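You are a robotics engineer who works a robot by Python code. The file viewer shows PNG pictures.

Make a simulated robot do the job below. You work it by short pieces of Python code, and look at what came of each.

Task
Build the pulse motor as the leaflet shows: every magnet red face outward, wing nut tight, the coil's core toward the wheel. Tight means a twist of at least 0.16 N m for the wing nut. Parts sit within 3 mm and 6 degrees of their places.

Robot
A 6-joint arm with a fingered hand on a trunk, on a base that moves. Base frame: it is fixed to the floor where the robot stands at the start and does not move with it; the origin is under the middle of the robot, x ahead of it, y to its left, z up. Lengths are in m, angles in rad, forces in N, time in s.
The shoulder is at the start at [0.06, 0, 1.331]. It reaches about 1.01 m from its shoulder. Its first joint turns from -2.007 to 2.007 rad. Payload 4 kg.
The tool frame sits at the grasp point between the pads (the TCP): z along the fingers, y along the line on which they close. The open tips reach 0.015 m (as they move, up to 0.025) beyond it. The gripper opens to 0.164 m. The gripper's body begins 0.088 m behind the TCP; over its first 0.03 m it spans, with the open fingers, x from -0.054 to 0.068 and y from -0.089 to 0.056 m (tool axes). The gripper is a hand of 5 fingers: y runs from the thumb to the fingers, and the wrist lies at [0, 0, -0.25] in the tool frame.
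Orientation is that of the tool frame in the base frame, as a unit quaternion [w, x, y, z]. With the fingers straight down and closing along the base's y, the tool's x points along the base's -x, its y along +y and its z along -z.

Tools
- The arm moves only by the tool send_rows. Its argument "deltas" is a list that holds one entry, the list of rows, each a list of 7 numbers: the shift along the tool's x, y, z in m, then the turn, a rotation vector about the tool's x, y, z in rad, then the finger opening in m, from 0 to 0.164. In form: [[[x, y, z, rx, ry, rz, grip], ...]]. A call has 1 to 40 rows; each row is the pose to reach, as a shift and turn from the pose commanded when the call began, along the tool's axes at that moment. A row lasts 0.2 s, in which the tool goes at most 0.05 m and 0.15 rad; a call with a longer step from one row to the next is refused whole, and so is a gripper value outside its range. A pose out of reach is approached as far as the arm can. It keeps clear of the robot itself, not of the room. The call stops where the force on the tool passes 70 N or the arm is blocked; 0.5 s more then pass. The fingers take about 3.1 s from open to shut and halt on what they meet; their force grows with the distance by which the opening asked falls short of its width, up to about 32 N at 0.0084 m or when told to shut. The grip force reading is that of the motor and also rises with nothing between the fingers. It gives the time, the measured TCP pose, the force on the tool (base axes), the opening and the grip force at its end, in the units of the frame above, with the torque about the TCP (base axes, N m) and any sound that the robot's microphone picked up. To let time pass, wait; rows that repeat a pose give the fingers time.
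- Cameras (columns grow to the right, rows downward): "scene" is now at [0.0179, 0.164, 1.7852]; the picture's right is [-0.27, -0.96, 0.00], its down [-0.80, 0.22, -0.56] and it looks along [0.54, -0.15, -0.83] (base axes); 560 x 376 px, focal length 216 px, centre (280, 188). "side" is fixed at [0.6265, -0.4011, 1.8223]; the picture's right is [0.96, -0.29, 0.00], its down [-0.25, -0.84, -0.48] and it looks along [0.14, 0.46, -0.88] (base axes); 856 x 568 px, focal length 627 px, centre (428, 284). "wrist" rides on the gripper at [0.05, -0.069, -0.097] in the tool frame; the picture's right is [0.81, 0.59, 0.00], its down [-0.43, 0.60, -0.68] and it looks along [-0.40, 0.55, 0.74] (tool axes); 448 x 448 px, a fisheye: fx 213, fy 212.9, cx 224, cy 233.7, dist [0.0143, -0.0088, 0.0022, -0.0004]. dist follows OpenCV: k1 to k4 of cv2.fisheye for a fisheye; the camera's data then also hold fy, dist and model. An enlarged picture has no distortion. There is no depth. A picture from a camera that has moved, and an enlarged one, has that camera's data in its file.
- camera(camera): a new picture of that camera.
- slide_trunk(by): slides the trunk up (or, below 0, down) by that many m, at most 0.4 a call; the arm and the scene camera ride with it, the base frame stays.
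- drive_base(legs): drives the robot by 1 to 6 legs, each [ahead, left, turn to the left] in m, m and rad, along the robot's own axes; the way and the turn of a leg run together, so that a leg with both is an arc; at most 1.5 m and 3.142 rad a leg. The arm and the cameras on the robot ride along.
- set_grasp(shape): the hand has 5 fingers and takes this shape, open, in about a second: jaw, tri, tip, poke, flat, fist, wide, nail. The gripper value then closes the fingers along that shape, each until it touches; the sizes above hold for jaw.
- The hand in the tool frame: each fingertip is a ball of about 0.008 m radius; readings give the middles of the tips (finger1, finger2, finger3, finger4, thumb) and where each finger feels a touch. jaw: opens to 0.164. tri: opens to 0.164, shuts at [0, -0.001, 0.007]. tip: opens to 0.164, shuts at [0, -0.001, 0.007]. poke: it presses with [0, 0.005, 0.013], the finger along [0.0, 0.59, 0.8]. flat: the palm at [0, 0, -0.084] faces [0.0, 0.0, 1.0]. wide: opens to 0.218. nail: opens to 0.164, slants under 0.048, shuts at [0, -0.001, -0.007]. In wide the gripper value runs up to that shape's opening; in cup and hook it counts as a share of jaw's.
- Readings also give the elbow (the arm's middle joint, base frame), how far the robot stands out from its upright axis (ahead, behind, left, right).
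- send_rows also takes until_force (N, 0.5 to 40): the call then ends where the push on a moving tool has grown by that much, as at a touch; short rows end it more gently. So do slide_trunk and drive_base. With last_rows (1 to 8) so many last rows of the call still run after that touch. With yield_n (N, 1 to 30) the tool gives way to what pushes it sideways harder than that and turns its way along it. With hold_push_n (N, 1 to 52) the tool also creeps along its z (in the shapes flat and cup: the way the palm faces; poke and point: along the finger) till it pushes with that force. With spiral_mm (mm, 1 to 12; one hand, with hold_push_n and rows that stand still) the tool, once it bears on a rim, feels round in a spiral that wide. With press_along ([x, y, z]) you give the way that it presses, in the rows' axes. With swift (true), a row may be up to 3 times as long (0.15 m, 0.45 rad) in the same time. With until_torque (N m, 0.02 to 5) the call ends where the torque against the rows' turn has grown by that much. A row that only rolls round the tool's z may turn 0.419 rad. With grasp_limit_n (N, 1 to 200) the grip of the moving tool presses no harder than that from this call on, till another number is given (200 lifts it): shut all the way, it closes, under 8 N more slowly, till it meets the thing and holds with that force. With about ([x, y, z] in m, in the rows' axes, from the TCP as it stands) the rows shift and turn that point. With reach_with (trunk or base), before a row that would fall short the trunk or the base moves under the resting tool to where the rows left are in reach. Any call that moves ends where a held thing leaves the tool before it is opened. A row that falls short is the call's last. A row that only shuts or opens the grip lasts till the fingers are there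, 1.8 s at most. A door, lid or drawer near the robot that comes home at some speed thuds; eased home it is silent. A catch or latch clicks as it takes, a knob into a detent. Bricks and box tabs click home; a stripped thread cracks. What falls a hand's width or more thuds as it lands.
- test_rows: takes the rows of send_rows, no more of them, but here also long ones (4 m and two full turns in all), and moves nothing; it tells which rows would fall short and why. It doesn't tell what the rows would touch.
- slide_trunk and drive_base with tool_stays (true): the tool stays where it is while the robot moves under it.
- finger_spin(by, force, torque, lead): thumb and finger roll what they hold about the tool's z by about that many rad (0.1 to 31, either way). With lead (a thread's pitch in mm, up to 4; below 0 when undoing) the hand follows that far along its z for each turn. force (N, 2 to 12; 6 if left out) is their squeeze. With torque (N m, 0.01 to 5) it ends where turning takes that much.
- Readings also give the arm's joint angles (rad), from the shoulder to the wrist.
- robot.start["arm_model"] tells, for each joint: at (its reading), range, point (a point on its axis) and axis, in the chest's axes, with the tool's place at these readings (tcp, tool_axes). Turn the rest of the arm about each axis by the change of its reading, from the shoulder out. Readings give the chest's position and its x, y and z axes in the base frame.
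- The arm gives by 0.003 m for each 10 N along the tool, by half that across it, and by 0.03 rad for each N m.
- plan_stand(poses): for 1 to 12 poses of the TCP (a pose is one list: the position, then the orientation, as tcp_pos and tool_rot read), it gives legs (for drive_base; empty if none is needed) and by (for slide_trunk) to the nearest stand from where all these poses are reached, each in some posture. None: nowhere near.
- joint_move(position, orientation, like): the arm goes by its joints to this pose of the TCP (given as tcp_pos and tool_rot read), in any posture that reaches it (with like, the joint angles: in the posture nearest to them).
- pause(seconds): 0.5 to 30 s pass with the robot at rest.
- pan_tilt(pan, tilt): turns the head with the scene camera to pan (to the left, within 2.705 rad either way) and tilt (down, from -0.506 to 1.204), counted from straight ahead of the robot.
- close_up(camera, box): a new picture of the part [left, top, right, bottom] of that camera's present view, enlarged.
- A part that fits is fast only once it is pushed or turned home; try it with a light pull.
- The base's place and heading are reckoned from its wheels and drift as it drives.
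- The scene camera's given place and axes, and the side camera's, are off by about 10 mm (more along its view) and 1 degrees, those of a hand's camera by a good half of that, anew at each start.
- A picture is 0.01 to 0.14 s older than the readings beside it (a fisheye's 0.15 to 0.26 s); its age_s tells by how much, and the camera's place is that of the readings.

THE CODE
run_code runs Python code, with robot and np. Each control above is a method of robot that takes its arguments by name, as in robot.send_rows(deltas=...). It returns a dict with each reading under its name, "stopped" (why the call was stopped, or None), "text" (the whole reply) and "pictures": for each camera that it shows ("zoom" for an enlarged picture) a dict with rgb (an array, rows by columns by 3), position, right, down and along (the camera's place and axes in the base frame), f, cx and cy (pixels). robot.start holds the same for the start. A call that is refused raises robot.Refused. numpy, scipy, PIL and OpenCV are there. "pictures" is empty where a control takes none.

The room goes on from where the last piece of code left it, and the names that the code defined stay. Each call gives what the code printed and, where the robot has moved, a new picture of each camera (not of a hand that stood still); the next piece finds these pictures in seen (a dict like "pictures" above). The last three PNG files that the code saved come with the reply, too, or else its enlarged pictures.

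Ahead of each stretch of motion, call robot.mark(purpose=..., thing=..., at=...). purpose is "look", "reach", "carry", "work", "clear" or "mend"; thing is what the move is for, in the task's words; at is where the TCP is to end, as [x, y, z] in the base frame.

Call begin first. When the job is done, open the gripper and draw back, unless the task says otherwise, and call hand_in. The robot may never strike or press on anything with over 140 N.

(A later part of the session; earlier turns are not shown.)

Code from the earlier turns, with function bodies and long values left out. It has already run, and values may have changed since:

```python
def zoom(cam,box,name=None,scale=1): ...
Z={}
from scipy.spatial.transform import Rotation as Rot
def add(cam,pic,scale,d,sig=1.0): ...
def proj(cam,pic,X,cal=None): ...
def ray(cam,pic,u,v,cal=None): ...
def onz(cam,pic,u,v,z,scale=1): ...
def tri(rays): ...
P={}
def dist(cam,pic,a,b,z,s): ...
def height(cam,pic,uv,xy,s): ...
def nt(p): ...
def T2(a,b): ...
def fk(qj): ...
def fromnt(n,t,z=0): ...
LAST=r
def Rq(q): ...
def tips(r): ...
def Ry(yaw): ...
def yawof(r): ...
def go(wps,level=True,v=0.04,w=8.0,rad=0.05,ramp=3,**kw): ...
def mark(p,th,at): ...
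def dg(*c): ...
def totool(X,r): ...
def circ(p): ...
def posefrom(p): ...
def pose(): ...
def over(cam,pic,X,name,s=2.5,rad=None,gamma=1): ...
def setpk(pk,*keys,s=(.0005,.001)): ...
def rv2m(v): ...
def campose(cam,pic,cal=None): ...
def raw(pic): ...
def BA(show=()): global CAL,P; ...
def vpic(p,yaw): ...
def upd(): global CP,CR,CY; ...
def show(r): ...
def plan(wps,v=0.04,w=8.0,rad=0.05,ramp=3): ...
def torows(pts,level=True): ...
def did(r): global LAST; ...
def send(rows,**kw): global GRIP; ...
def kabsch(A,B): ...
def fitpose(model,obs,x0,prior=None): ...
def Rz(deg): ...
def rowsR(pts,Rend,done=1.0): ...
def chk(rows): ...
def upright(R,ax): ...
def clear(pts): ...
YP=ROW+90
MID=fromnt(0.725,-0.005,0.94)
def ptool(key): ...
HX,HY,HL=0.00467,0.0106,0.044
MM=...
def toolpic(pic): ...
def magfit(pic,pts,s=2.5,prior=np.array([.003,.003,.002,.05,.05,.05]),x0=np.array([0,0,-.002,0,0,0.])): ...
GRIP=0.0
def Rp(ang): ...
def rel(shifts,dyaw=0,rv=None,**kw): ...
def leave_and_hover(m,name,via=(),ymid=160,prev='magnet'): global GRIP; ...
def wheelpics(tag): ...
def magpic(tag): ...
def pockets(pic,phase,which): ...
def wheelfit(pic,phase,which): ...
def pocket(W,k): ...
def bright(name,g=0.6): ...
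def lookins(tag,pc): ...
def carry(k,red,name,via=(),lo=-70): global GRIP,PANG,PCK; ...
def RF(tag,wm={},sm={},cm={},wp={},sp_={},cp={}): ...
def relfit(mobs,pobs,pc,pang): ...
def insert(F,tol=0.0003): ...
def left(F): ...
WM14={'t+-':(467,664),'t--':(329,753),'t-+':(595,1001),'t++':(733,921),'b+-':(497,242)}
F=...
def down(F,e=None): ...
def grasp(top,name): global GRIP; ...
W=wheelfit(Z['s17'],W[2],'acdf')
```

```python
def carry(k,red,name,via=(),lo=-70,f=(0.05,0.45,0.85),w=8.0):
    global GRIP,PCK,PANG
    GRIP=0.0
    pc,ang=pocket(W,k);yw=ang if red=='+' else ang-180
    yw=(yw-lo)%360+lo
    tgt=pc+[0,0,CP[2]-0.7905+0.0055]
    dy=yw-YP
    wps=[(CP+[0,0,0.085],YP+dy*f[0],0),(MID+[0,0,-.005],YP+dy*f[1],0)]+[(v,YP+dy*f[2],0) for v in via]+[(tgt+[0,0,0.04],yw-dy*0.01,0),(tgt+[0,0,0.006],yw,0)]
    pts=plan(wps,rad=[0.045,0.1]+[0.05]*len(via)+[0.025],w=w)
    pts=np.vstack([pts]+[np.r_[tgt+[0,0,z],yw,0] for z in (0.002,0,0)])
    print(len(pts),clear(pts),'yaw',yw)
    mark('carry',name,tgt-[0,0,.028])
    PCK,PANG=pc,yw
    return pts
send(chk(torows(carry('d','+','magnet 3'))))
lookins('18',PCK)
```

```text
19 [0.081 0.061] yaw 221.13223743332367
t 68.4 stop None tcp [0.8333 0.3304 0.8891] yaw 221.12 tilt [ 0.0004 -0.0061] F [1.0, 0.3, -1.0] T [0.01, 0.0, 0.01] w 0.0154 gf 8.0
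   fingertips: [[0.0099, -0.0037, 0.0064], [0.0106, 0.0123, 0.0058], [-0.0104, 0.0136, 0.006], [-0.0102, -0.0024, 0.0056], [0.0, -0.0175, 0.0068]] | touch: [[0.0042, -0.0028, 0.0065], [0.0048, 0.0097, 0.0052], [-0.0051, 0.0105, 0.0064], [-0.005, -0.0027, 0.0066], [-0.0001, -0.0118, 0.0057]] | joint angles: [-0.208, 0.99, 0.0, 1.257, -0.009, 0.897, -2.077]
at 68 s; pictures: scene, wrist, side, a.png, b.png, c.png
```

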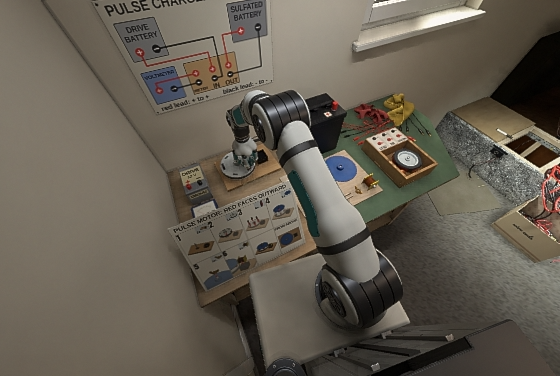

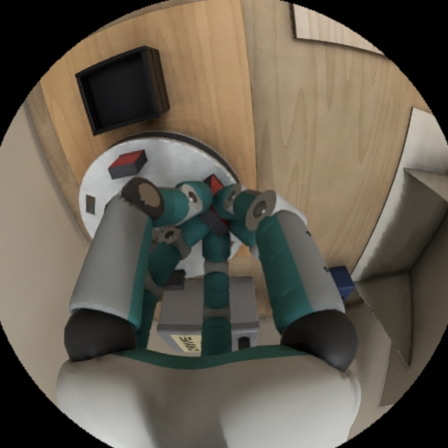

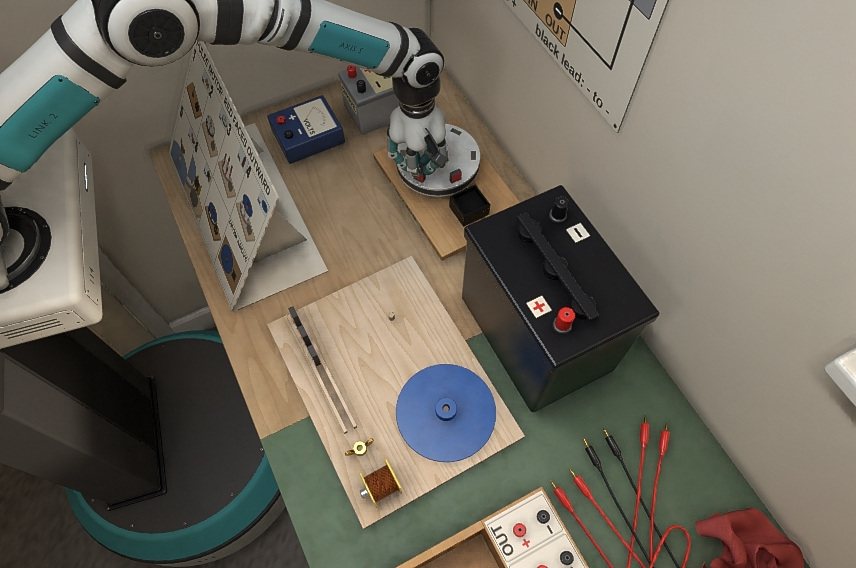

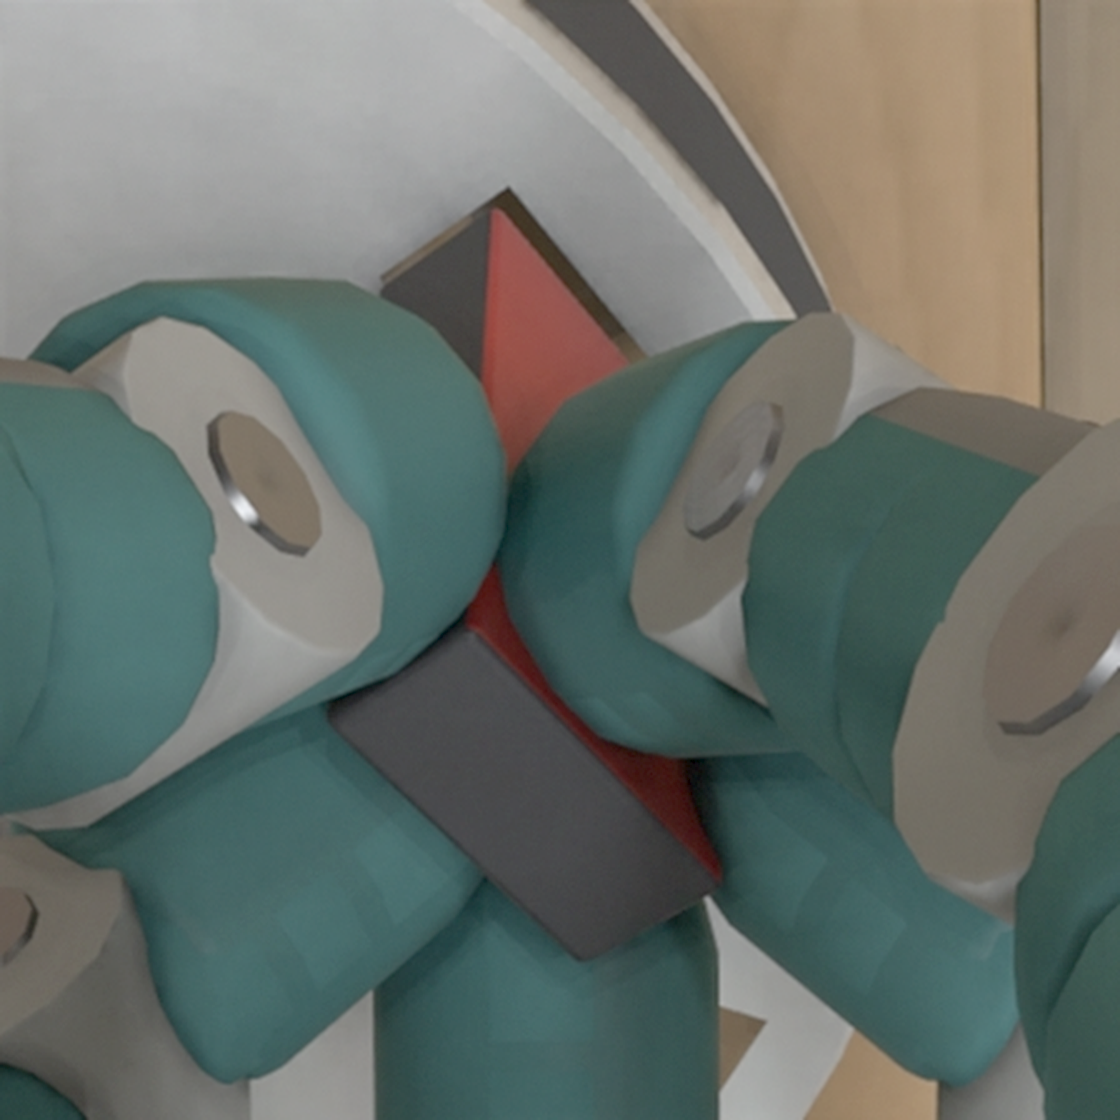

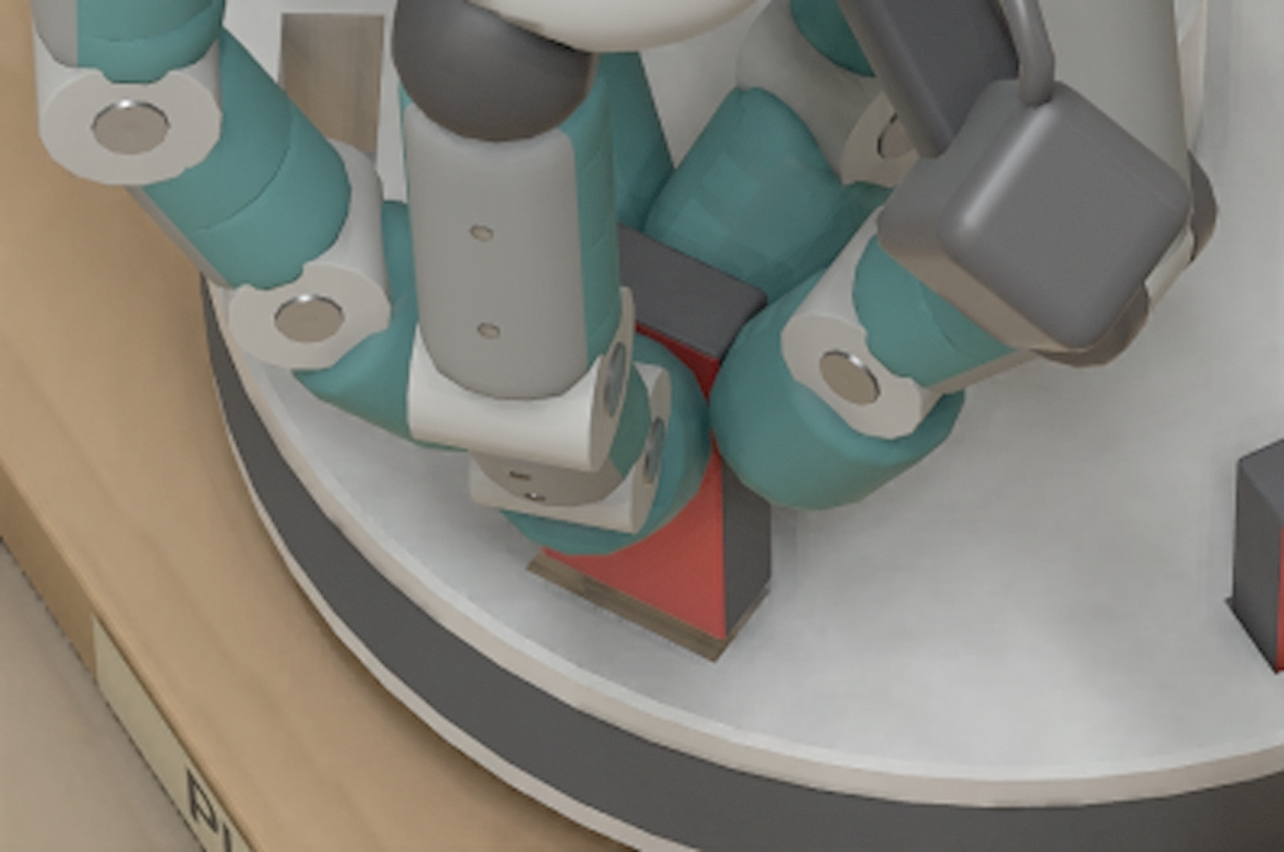

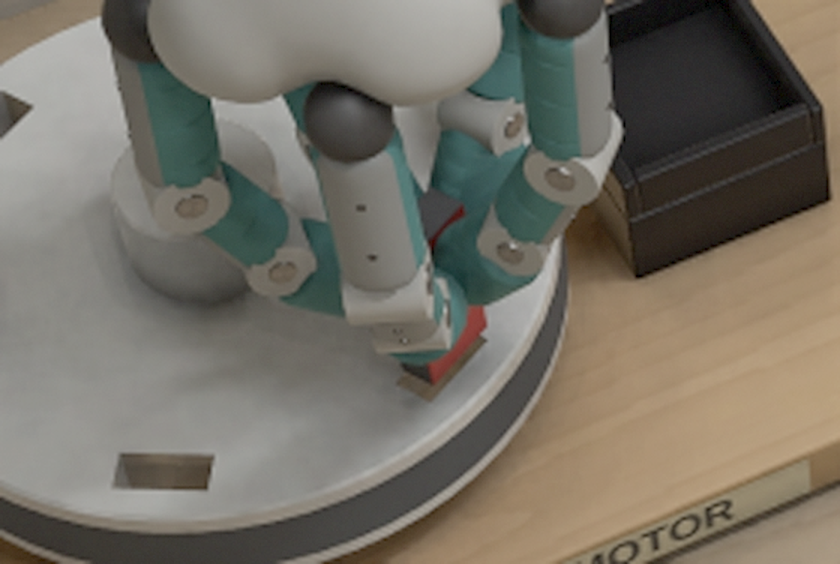

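```python
F=RF('18',{'t+-':(469,622),'t--':(327,710),'t-+':(583,964),'t++':(723,882),'b+-':(495,206)},{'t+-':(719,362),'t--':(768,296),'b+-':(725,640),'b--':(772,577),'b++':(543,552)},{'b++':(432,384),'b+-':(486,327),'b-+':(402,367)},
 {'+-':(510,187),'--':(379,279)},{'+-':(716,661),'++':(527,567),'--':(770,591)},{'++':(429,402),'+-':(487,339),'-+':(397,383)})
print(F['bt'])
```

```text
res [ 1.   0.1 -0.3  1.9 -0.4 -1.8 -0.8  0.3  0.6  0.4  0.1  0.8  0.5  1.2 -0.9 -0.5 -0.2 -1.3  1.   0.2  1.3  0.3  0.4 -1.3 -0.   1.  -0.5 -0.1  0.6 -1.2 -0.2
  0.  -0.4  0.4  0.4 -0.9  0.6 -0.4 -0.2 -0.  -2.1  0.2]
x mm [-0.7 -0.5 -3.1 13.8 -1.8 10.6 -0.  -0.  -0.2 -1.3  0.6 -1.   0.2  0.  -0.2  0.1]
bottom-pocket base [ 0.61 -1.56  4.11] +- [0.11 0.17 0.25] pocket axes [ 0.57 -1.58 -4.11] axis tilt [0.0022 0.0077] dyaw -0.6 +- 0.24
[-0.0002 -0.0008  0.0432]
at 68 s; pictures: none, as the robot has not moved
```

```python
def align(F,gain=0.85,hgt=0.0016,rot=True):
    rv=Rot.from_matrix(F['Rk']@F['Rm'].T).as_rotvec()
    if np.linalg.norm(rv[:2])<0.015: rv[:2]=0
    if not rot: rv[:]=0
    arm=CR@F['bt'];d=left(F)-(rv2m(rv)@arm-arm)
    h=max(0,-d[2]-hgt)
    rel([[d[0]*gain,d[1]*gain,-h*0.6],[d[0]*gain,d[1]*gain,-h]],rv=rv)
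    F['Rm']=rv2m(rv)@F['Rm']
    e=left(F);print('   left mm',np.round(e*1000,2),'pocket axes',np.round(e@F['Rk']*1000,2));return e
e=align(F)
if np.linalg.norm(e[:2])<0.0009: down(F,e*0.7)
```

```text
t 69.3 stop None tcp [0.8328 0.3322 0.8864] yaw 220.65 tilt [-0.     -0.0003] F [0.5, 0.2, 0.6] T [-0.01, 0.01, -0.01] w 0.0153 gf 8.4
   fingertips: [[0.0099, -0.0037, 0.0064], [0.0097, 0.013, 0.006], [-0.0104, 0.0136, 0.006], [-0.0102, -0.0024, 0.0056], [0.0, -0.0175, 0.0068]] | touch: [[0.0047, -0.0031, 0.0068], [0.0055, 0.0105, 0.0064], [-0.0048, 0.0096, 0.0069], [-0.0053, -0.0035, 0.0065], [0.0, -0.0124, 0.0066]] | joint angles: [-0.208, 0.993, 0.0, 1.257, 0.0, 0.89, -2.073]
   moved mm [-0.54  1.82 -2.71]
   left mm [-0.04 -0.5  -1.39] pocket axes [ 0.36 -0.35  1.39]
t 71.9 stop stopped in row 10: the force on the tool changed by as much as was asked; the commanded pose now lies on the row's line, as far along as the tool got tcp [0.8322 0.3325 0.8614] yaw 220.59 tilt [-0.0003  0.0005] F [0.9, 0.3, 1.1] T [0.02, -0.03, 0.0] w 0.0147 gf 10.0
   fingertips: [[0.0099, -0.0037, 0.0064], [0.0097, 0.013, 0.006], [-0.0104, 0.0136, 0.006], [-0.0102, -0.0024, 0.0056], [0.0, -0.0175, 0.0068]] | touch: [[0.0049, -0.0031, 0.0067], [0.0052, 0.0105, 0.0063], [-0.0047, 0.01, 0.0059], [-0.0051, -0.0034, 0.0073], [0.0, -0.0116, 0.0058]] | joint angles: [-0.208, 1.037, 0.0, 1.244, 0.0, 0.859, -2.073] | stopped in row 10: the force on the tool changed by as much as was asked; the commanded pose now lies on the row's line, as far along as the tool got
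   moved mm [ -0.65   0.28 -24.93]
   depth 0.02353920628255257 [ 0.6248 -0.8154 23.5392]
at 72 s; pictures: scene, wrist, side
```

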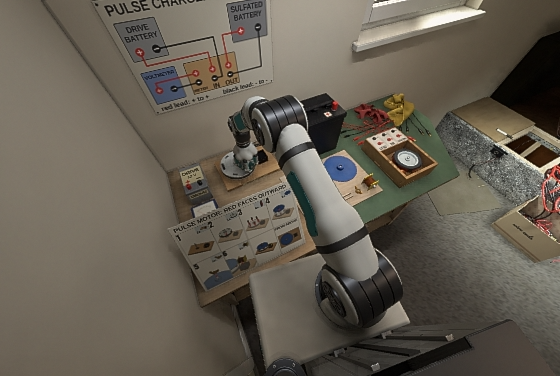

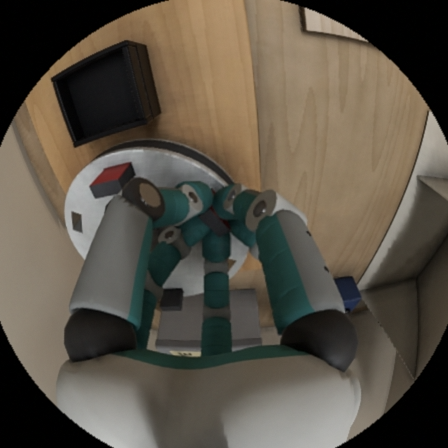

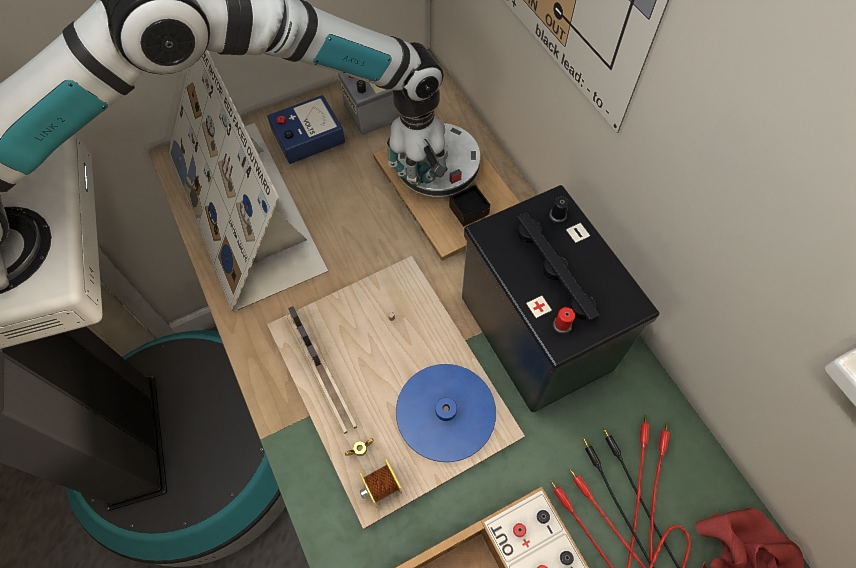

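```python
leave_and_hover('m3','magnet 4',prev='magnet 3',ymid=203)
wheelpics('19');W=wheelfit(Z['s19'],W[2],'acf')
magpic('19');over('wrist',Z['w19'],[P['m3']+Ry(YP)@MM[k] for k in MM],'a.png',2)
if np.linalg.norm((CP-P['m3'])[:2])<0.004 and not LAST['stopped']: grasp(P['m3'],'magnet 4')
```

```text
15 [0.069 0.065]
t 77.0 stop None tcp [0.5513 0.0439 0.8595] yaw 191.10 tilt [ 0.0023 -0.0009] F [0.2, -0.3, -0.5] T [0.03, -0.03, 0.0] w 0.034 gf 0.0
   fingertips: [[0.024, -0.0068, 0.0073], [0.015, 0.0216, 0.0061], [-0.0148, 0.0204, 0.0056], [-0.0238, -0.0082, 0.0068], [0.0003, -0.0248, 0.0072]] | joint angles: [0.398, 0.562, 0.0, 2.238, -0.002, 0.339, -2.164]
wheel [ 0.8861  0.3784 40.8   ] res [-0.08 -0.05 -0.04  0.06  0.08 -0.    0.12 -0.02]
t 79.9 stop None tcp [0.5544 0.04   0.8305] yaw 191.70 tilt [-0.0004 -0.0015] F [-1.2, 0.0, 0.1] T [-0.01, 0.04, 0.03] w 0.0135 gf 11.8
   mean force: [-0.33, -0.67, 0.26] | fingertips: [[0.0102, -0.001, 0.0065], [0.0102, 0.0107, 0.0051], [-0.0109, 0.0112, 0.0046], [-0.0094, -0.0016, 0.0062], [0.0012, -0.0125, 0.0055]] | touch: [[0.0066, 0.0005, 0.0065], [0.0056, 0.0087, 0.0067], [-0.0079, 0.0087, 0.0041], [-0.0061, 0.0, 0.0063], [0.0, -0.0073, 0.0052]] | joint angles: [0.401, 0.649, 0.0, 2.203, -0.005, 0.288, -2.173]
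at 80 s; pictures: scene, wrist, side, b.png, a.png
```

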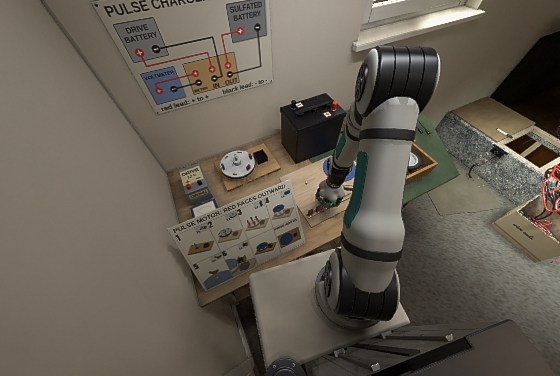

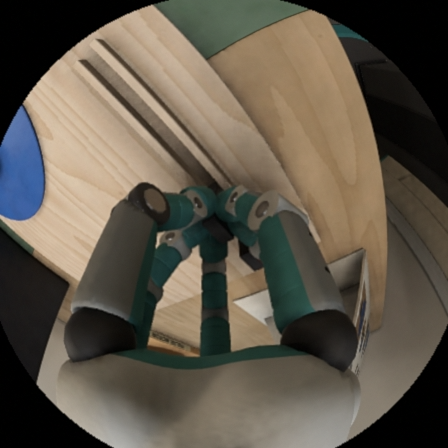

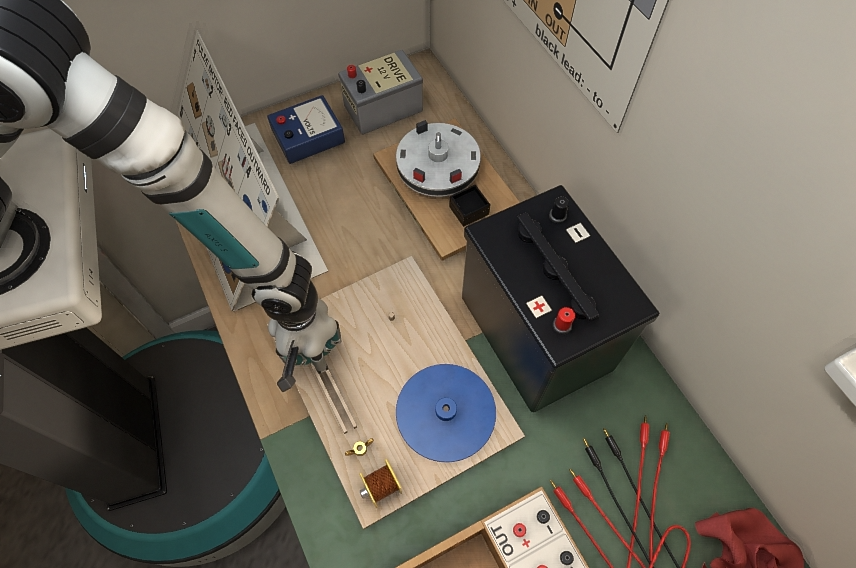

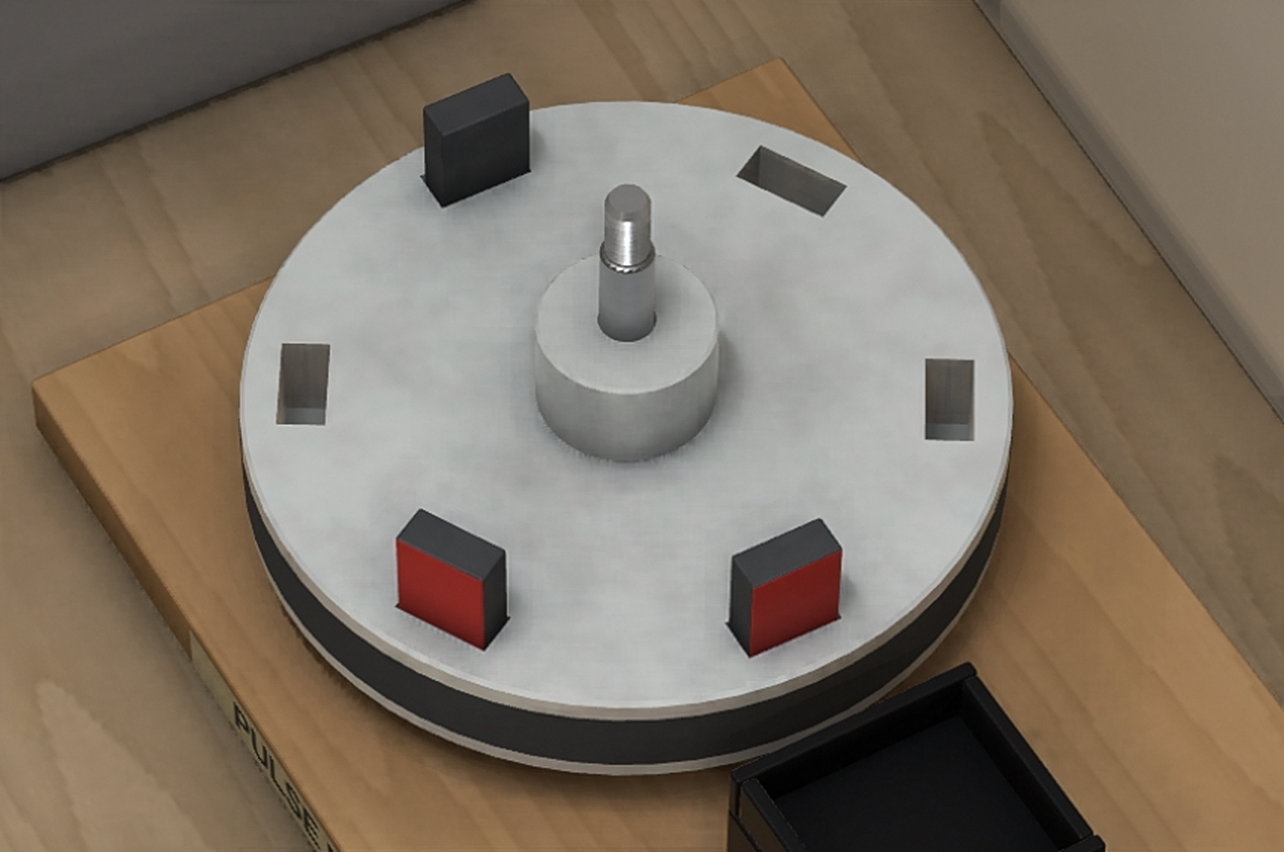

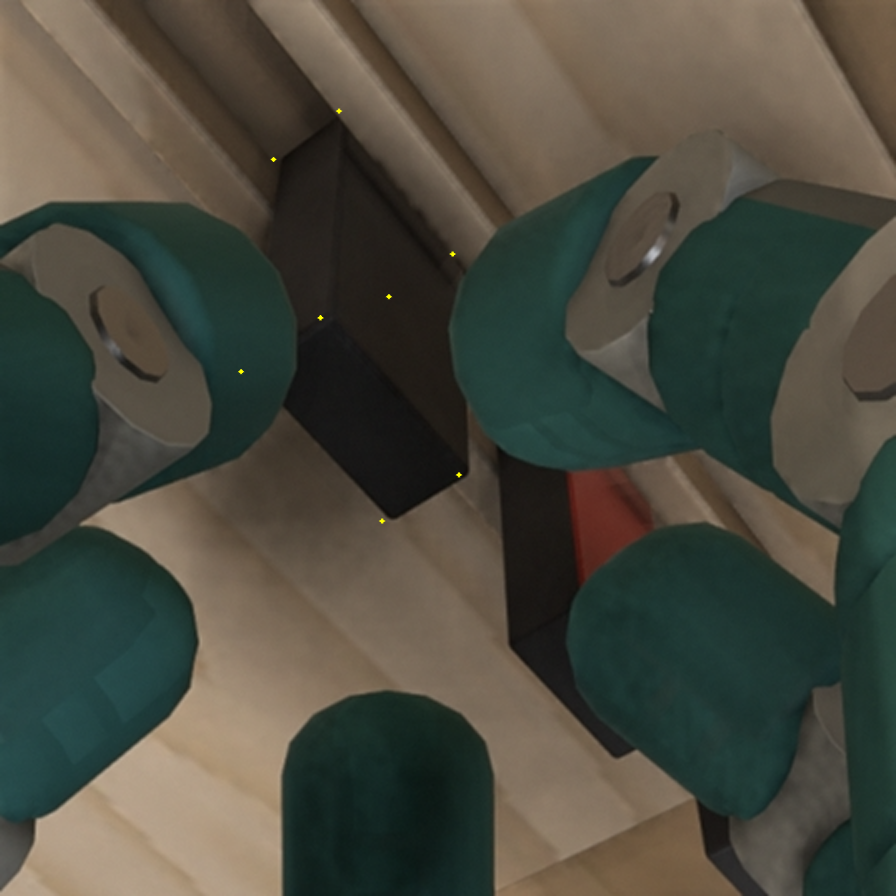

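```python
Z['w20']=zoom('wrist',[178,160,258,250],'a.png',2.5);bright('a.png',0.45)
```

```text
at 80 s; pictures: a.png
```

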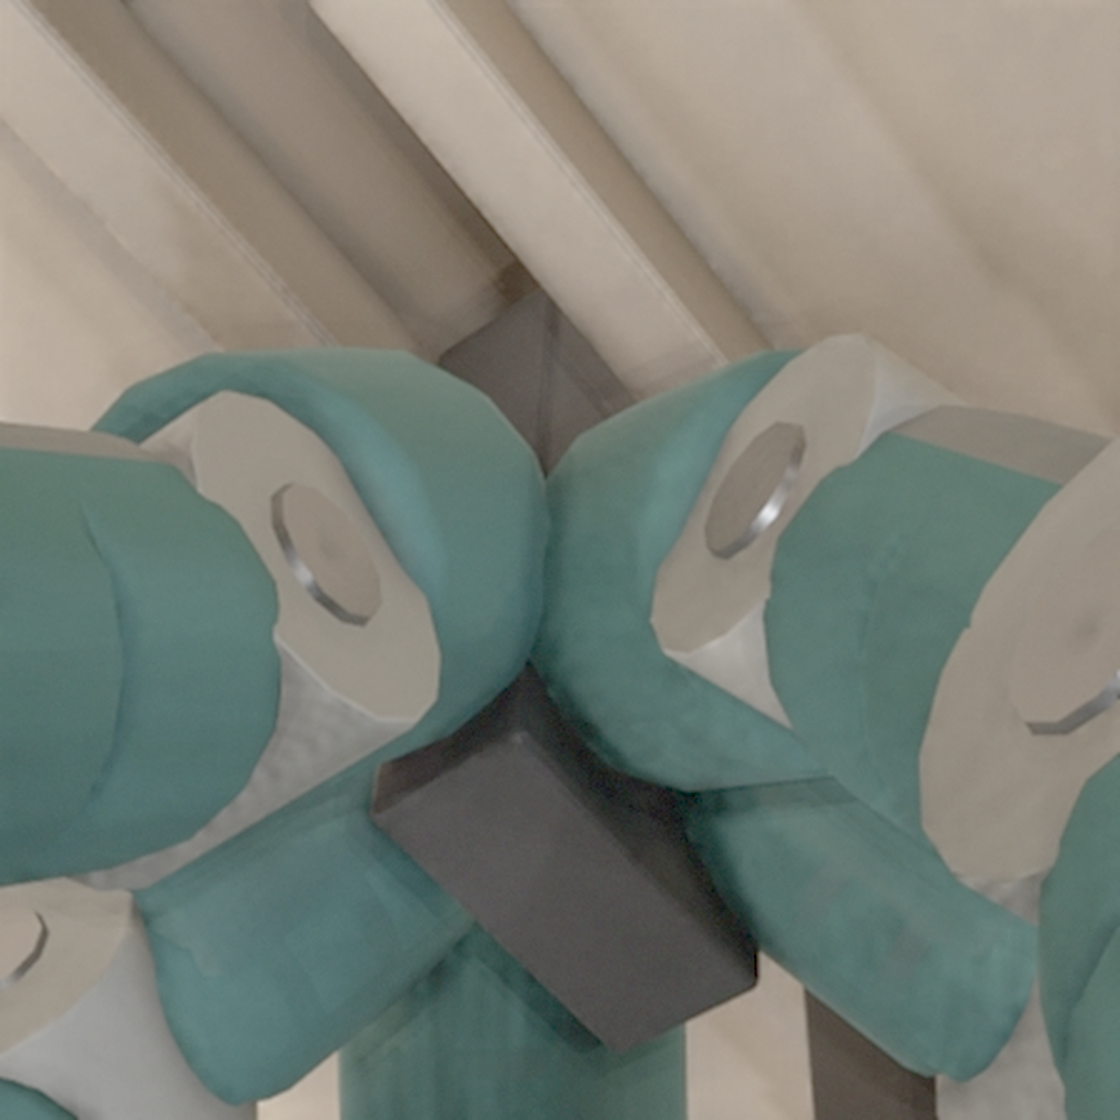

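```python
xm=magfit(Z['w20'],{'t+-':(519,731),'t--':(371,814),'t-+':(617,1057),'t++':(758,986),'b--':(441,357),'b+-':(553,282)})
def carry(k,red,name,via=(),lo=-70,f=(0.05,0.45,0.85),w=8.0,off=(0,0),dyw=0):
    global GRIP,PCK,PANG
    GRIP=0.0
    pc,ang=pocket(W,k);yw=ang if red=='+' else ang-180
    yw=(yw-lo)%360+lo;PCK,PANG=pc,yw;yw+=dyw
    tgt=pc+[0,0,CP[2]-0.7905+0.0065]-Ry(yw)@[off[0],off[1],0]
    dy=yw-YP
    wps=[(CP+[0,0,0.085],YP+dy*f[0],0),(MID+[0,0,-.005],YP+dy*f[1],0)]+[(v,YP+dy*f[2],0) for v in via]+[(tgt+[0,0,0.04],yw-dy*0.02,0),(tgt+[0,0,0.006],yw,0)]
    pts=plan(wps,rad=[0.045,0.1]+[0.05]*len(via)+[0.025],w=w)
    pts=np.vstack([pts]+[np.r_[tgt+[0,0,z],yw,0] for z in (0.002,0,0)])
    print(len(pts),clear(pts),'yaw',yw)
    mark('carry',name,tgt-[0,0,.028])
    return pts
b=rv2m(xm[3:])@[0,0,HL]+xm[:3]
pts=carry('c','-','magnet 4',off=b[:2],dyw=np.degrees(xm[5]),f=(0.05,0.42,0),w=8.3)
print(pts[::3])
rows=torows(pts,level=False);print(robot.test_rows(deltas=[rows])['text'])
```

```text
fit [-0.0003  0.0032 -0.0044 -0.0132  0.0265  0.0066] sd [0.16 0.2  0.28 2.41 2.33 3.75] res [-0.4  0.4 -0.1 -0.1 -0.  -1.3  0.5  0.5 -2.3  0.7  2.3 -0.3 -0.1  1.1 -1.2 -0.3  0.5  0.1]
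 bottom [0.0008 0.0038 0.0396]
32 [0.025 0.079] yaw -18.820087622261834
[[  0.5544   0.04     0.8433 190.0661   0.    ]
 [  0.5737   0.0531   0.9146 171.6759   0.    ]
 [  0.621    0.0852   0.9238 147.6634   0.    ]
 [  0.6666   0.1198   0.9291 123.6509   0.    ]
 [  0.7044   0.1607   0.9321  99.6384   0.    ]
 [  0.7345   0.2075   0.9328  75.626    0.    ]
 [  0.758    0.2595   0.9316  51.6135   0.    ]
 [  0.7803   0.3125   0.93    27.601    0.    ]
 [  0.8026   0.3655   0.9284   3.5885   0.    ]
 [  0.8195   0.4056   0.906  -17.23     0.    ]
 [  0.8195   0.4056   0.8872 -18.8201   0.    ]]
every row is in reach
fingertips at the last pose, as now bent (base frame): [[0.831, 0.404, 0.882], [0.827, 0.392, 0.883], [0.807, 0.399, 0.883], [0.813, 0.411, 0.882], [0.826, 0.418, 0.883]]
at 80 s; pictures: scene, wrist, side
```

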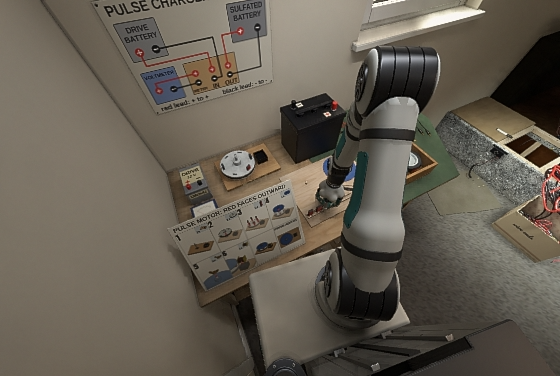

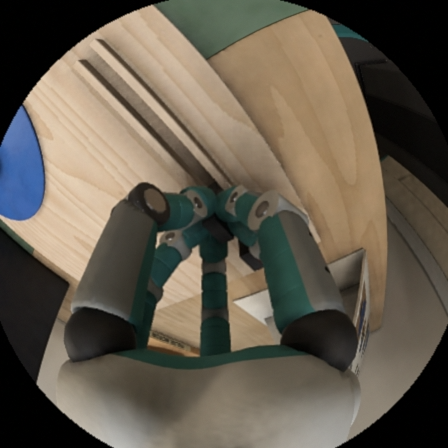

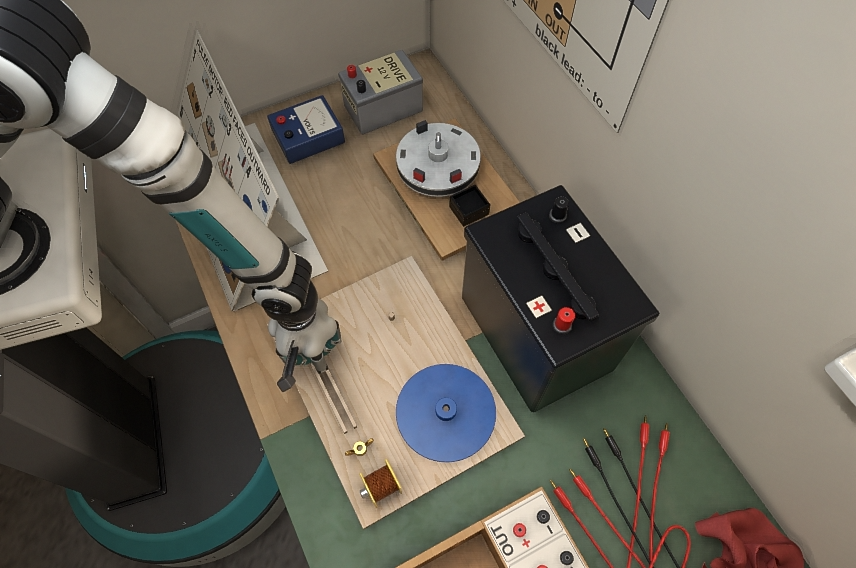

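```python
MID0=MID.copy();MID=fromnt(0.75,-0.022,0.94)
pts=carry('c','-','magnet 4',off=b[:2],dyw=np.degrees(xm[5]),f=(0.04,0.42,0),w=8.3);MID=MID0
send(chk(torows(pts,level=False)))
lookins('21',PCK)
```

```text
32 [0.048 0.056] yaw -18.820087622261834
t 87.4 stop None tcp [0.8212 0.4081 0.8887] yaw -19.02 tilt [ 0.0036 -0.0025] F [0.2, 0.2, 0.3] T [0.01, 0.02, 0.0] w 0.014 gf 12.3
   fingertips: [[0.0099, -0.0025, 0.0053], [0.0102, 0.0107, 0.0051], [-0.0105, 0.0106, 0.0047], [-0.0111, -0.0035, 0.0059], [0.0012, -0.0125, 0.0055]] | touch: [[0.0043, -0.0027, 0.0065], [0.0049, 0.0091, 0.0053], [-0.0056, 0.011, 0.005], [-0.0058, -0.0043, 0.0057], [-0.0003, -0.0079, 0.0051]] | joint angles: [-0.323, 1.005, 0.0, 1.223, -0.003, 0.906, 2.225]
at 87 s; pictures: scene, wrist, side, a.png, b.png, c.png
```

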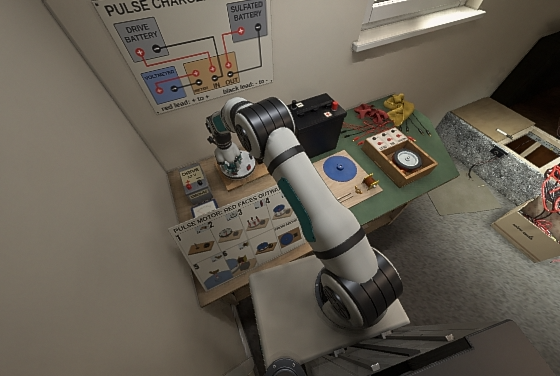

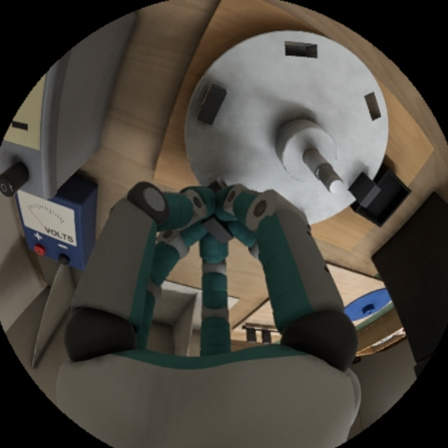

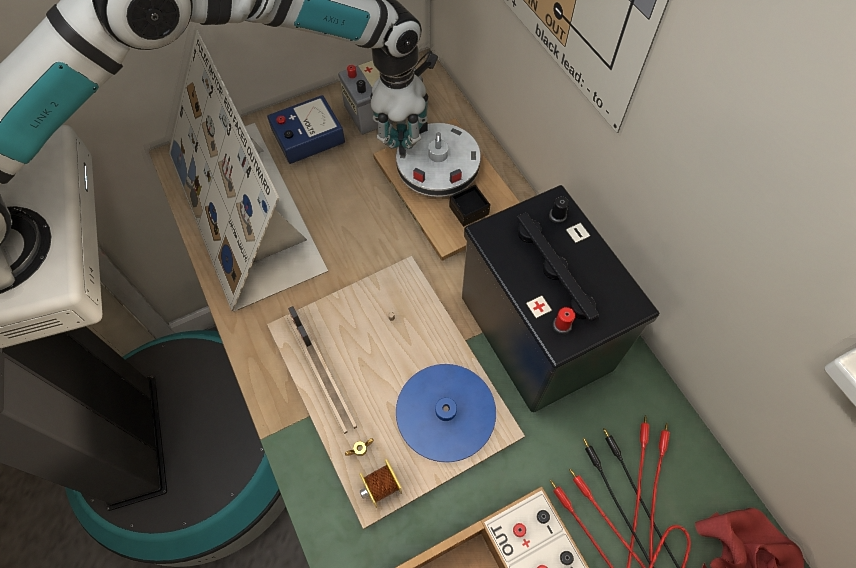

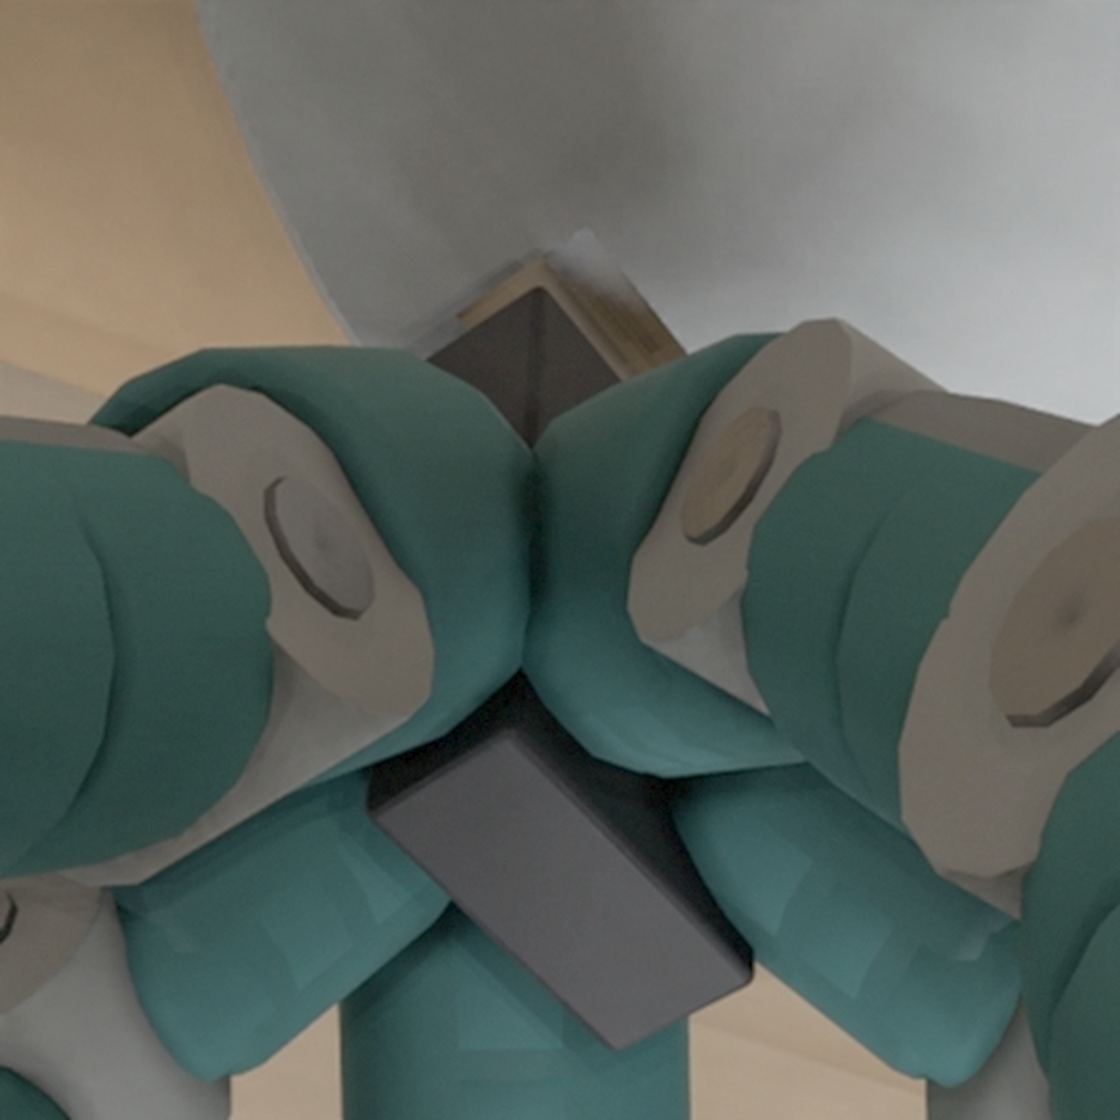

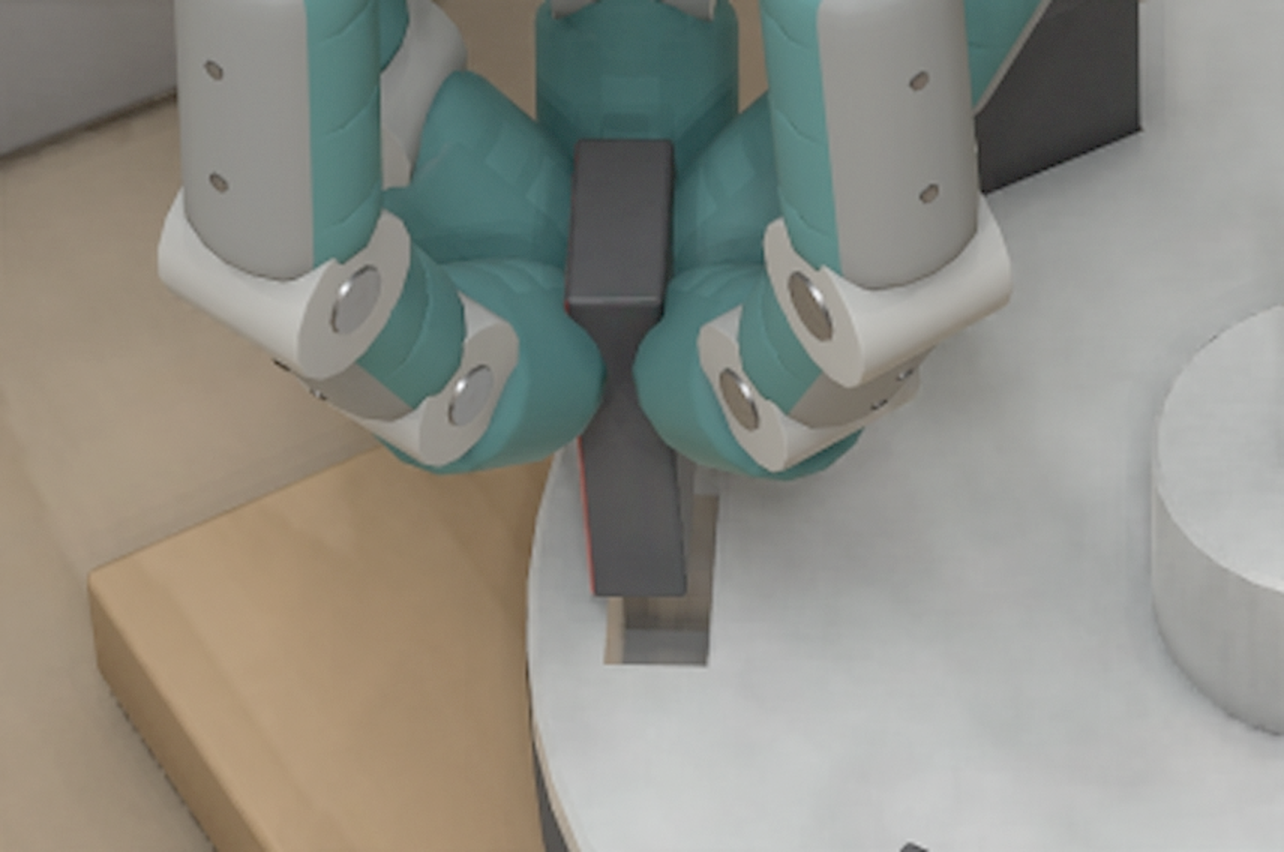

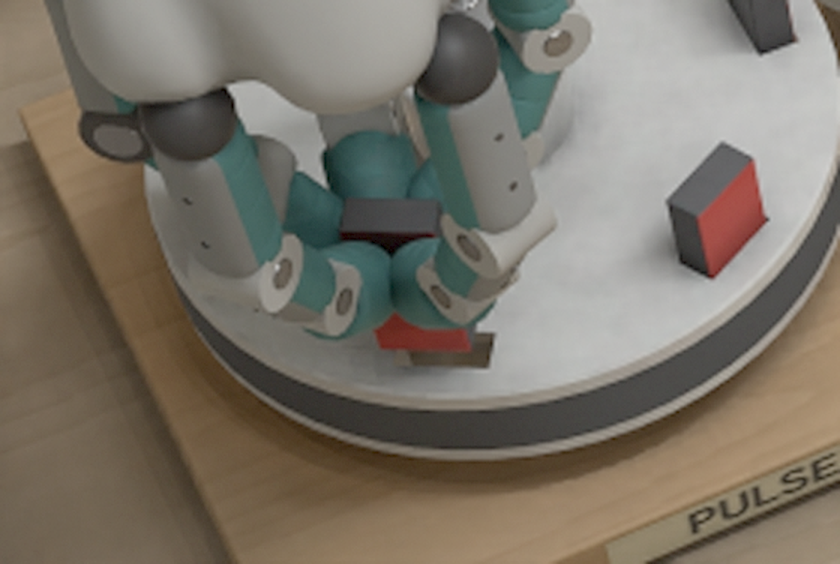

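```python
F=RF('21',{'t+-':(512,731),'t--':(368,813),'t-+':(615,1052),'t++':(754,980),'b+-':(541,285)},{'t--':(578,140),'t+-':(673,141),'t-+':(566,303),'t++':(663,304),'b-+':(593,596),'b++':(686,594)},{'b--':(379,349),'b-+':(471,351),'t--':(341,231),'t-+':(436,232)},
 {'+-':(587,228),'--':(457,317)},{'-+':(604,663),'++':(709,665),'+-':(720,494)},{'-+':(489,367),'++':(494,334)})
print(F['bt'])
```

```text
res [ 0.6  0.1  0.2  1.  -0.1 -0.8  0.1 -0.1 -0.4  0.5  0.8  0.8 -0.9  0.7  1.5 -0.3 -0.9 -0.4  1.1 -1.4 -0.6  0.6  1.4 -0.1 -0.4  0.  -0.8  0.4 -2.3  1.4 -0.6
  0.1 -0.2 -1.   1.  -0.5 -1.2 -0.1 -0.7  0.7  0.1  0.1  2.1 -1.9]
x mm [ -3.4  -3.2   0.3  -8.2 -10.4   1.8   0.1   0.1  -2.9  -1.2   0.1   0.2   0.1   0.1   0.2   0. ]
bottom-pocket base [-0.83  2.66  7.28] +- [0.11 0.12 0.14] pocket axes [-1.66 -2.24 -7.28] axis tilt [ 0.014  -0.0106] dyaw -0.45 +- 0.21
[-0.0005  0.004   0.0408]
at 87 s; pictures: none, as the robot has not moved
```

```python
e=align(F,gain=0.75,hgt=0.003)
if np.linalg.norm(e[:2])>0.0008: e=align(F,gain=0.7,hgt=0.0015,rot=False)
if np.linalg.norm(e[:2])<0.0009: down(F,e*0.7)
else: lookins('22',PCK)
```

```text
t 88.1 stop None tcp [0.822  0.4042 0.8843] yaw -19.57 tilt [-0.0126  0.009 ] F [-0.8, 0.1, -0.9] T [0.0, 0.03, 0.01] w 0.014 gf 11.9
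   fingertips: [[0.0099, -0.0025, 0.0053], [0.0102, 0.0107, 0.0051], [-0.0105, 0.0106, 0.0047], [-0.0111, -0.0035, 0.0059], [0.0012, -0.0125, 0.0055]] | touch: [[0.0055, -0.003, 0.0061], [0.0052, 0.0097, 0.0052], [-0.0059, 0.0112, 0.0052], [-0.0059, -0.0042, 0.0067], [0.0003, -0.008, 0.0056]] | joint angles: [-0.311, 1.021, 0.0, 1.206, 0.017, 0.92, 2.21]
   moved mm [ 0.77 -3.92 -4.41]
   left mm [ 0.76  0.77 -2.86] pocket axes [ 0.46 -0.97  2.86]
t 89.0 stop None tcp [0.8227 0.4047 0.8821] yaw -19.58 tilt [-0.0125  0.01  ] F [0.4, -0.5, 0.3] T [-0.02, -0.03, 0.0] w 0.014 gf 11.8
   fingertips: [[0.0099, -0.0025, 0.0053], [0.0102, 0.0107, 0.0051], [-0.0105, 0.0106, 0.0047], [-0.0111, -0.0035, 0.0059], [0.0012, -0.0125, 0.0055]] | touch: [[0.0048, -0.0024, 0.0053], [0.0048, 0.0099, 0.005], [-0.0065, 0.0112, 0.0055], [-0.0064, -0.0047, 0.0056], [-0.0001, -0.008, 0.0038]] | joint angles: [-0.312, 1.028, 0.0, 1.197, 0.017, 0.922, 2.21]
   moved mm [ 0.7   0.51 -2.15]
   left mm [ 0.06  0.22 -0.71] pocket axes [-0.02 -0.23  0.71]
t 90.6 stop stopped in row 5: the force on the tool changed by as much as was asked; the commanded pose now lies on the row's line, as far along as the tool got tcp [0.8235 0.4051 0.8789] yaw -19.50 tilt [-0.0123  0.0102] F [-1.0, 0.2, -1.0] T [0.02, 0.05, 0.0] w 0.0152 gf 11.8
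   fingertips: [[0.0099, -0.0025, 0.0053], [0.0102, 0.0107, 0.0051], [-0.0105, 0.0106, 0.0047], [-0.0111, -0.0035, 0.0059], [0.0012, -0.0125, 0.0055]] | touch: [[0.0051, -0.0027, 0.0058], [0.0052, 0.0097, 0.0055], [-0.0063, 0.0113, 0.0063], [-0.0057, -0.004, 0.0056], [0.0009, -0.008, 0.0048]] | joint angles: [-0.311, 1.037, 0.0, 1.192, 0.017, 0.92, 2.208] | stopped in row 5: the force on the tool changed by as much as was asked; the commanded pose now lies on the row's line, as far along as the tool got
   moved mm [ 0.78  0.43 -3.23]
   depth 0.0025223851826918775 [-0.7409 -0.2217  2.5224]
at 91 s; pictures: scene, wrist, side
```

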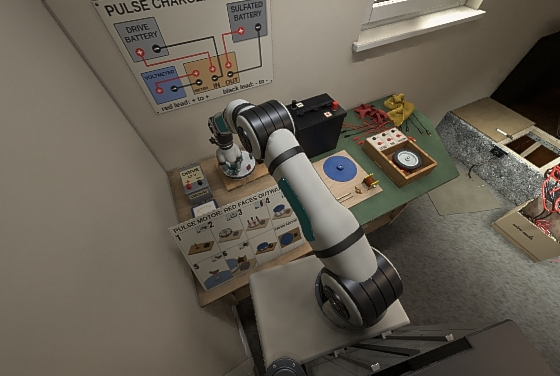

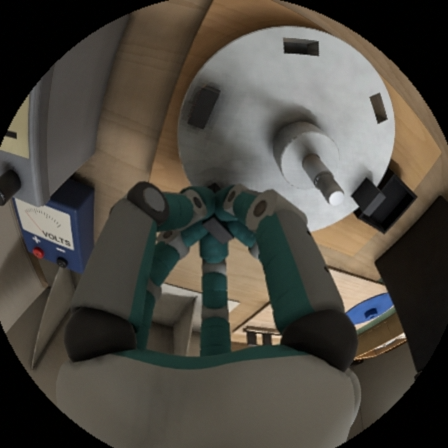

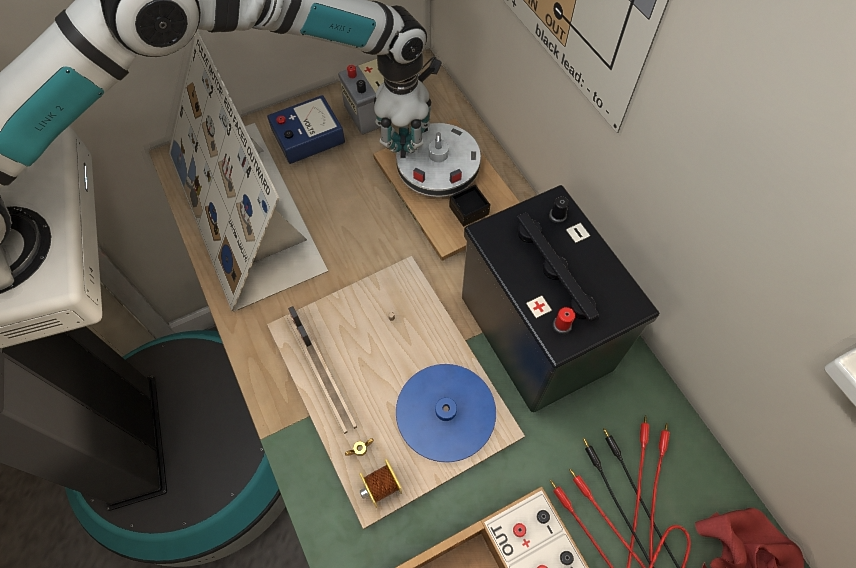

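```python
lookins('22',PCK)
```

```text
at 91 s; pictures: a.png, b.png, c.png
```

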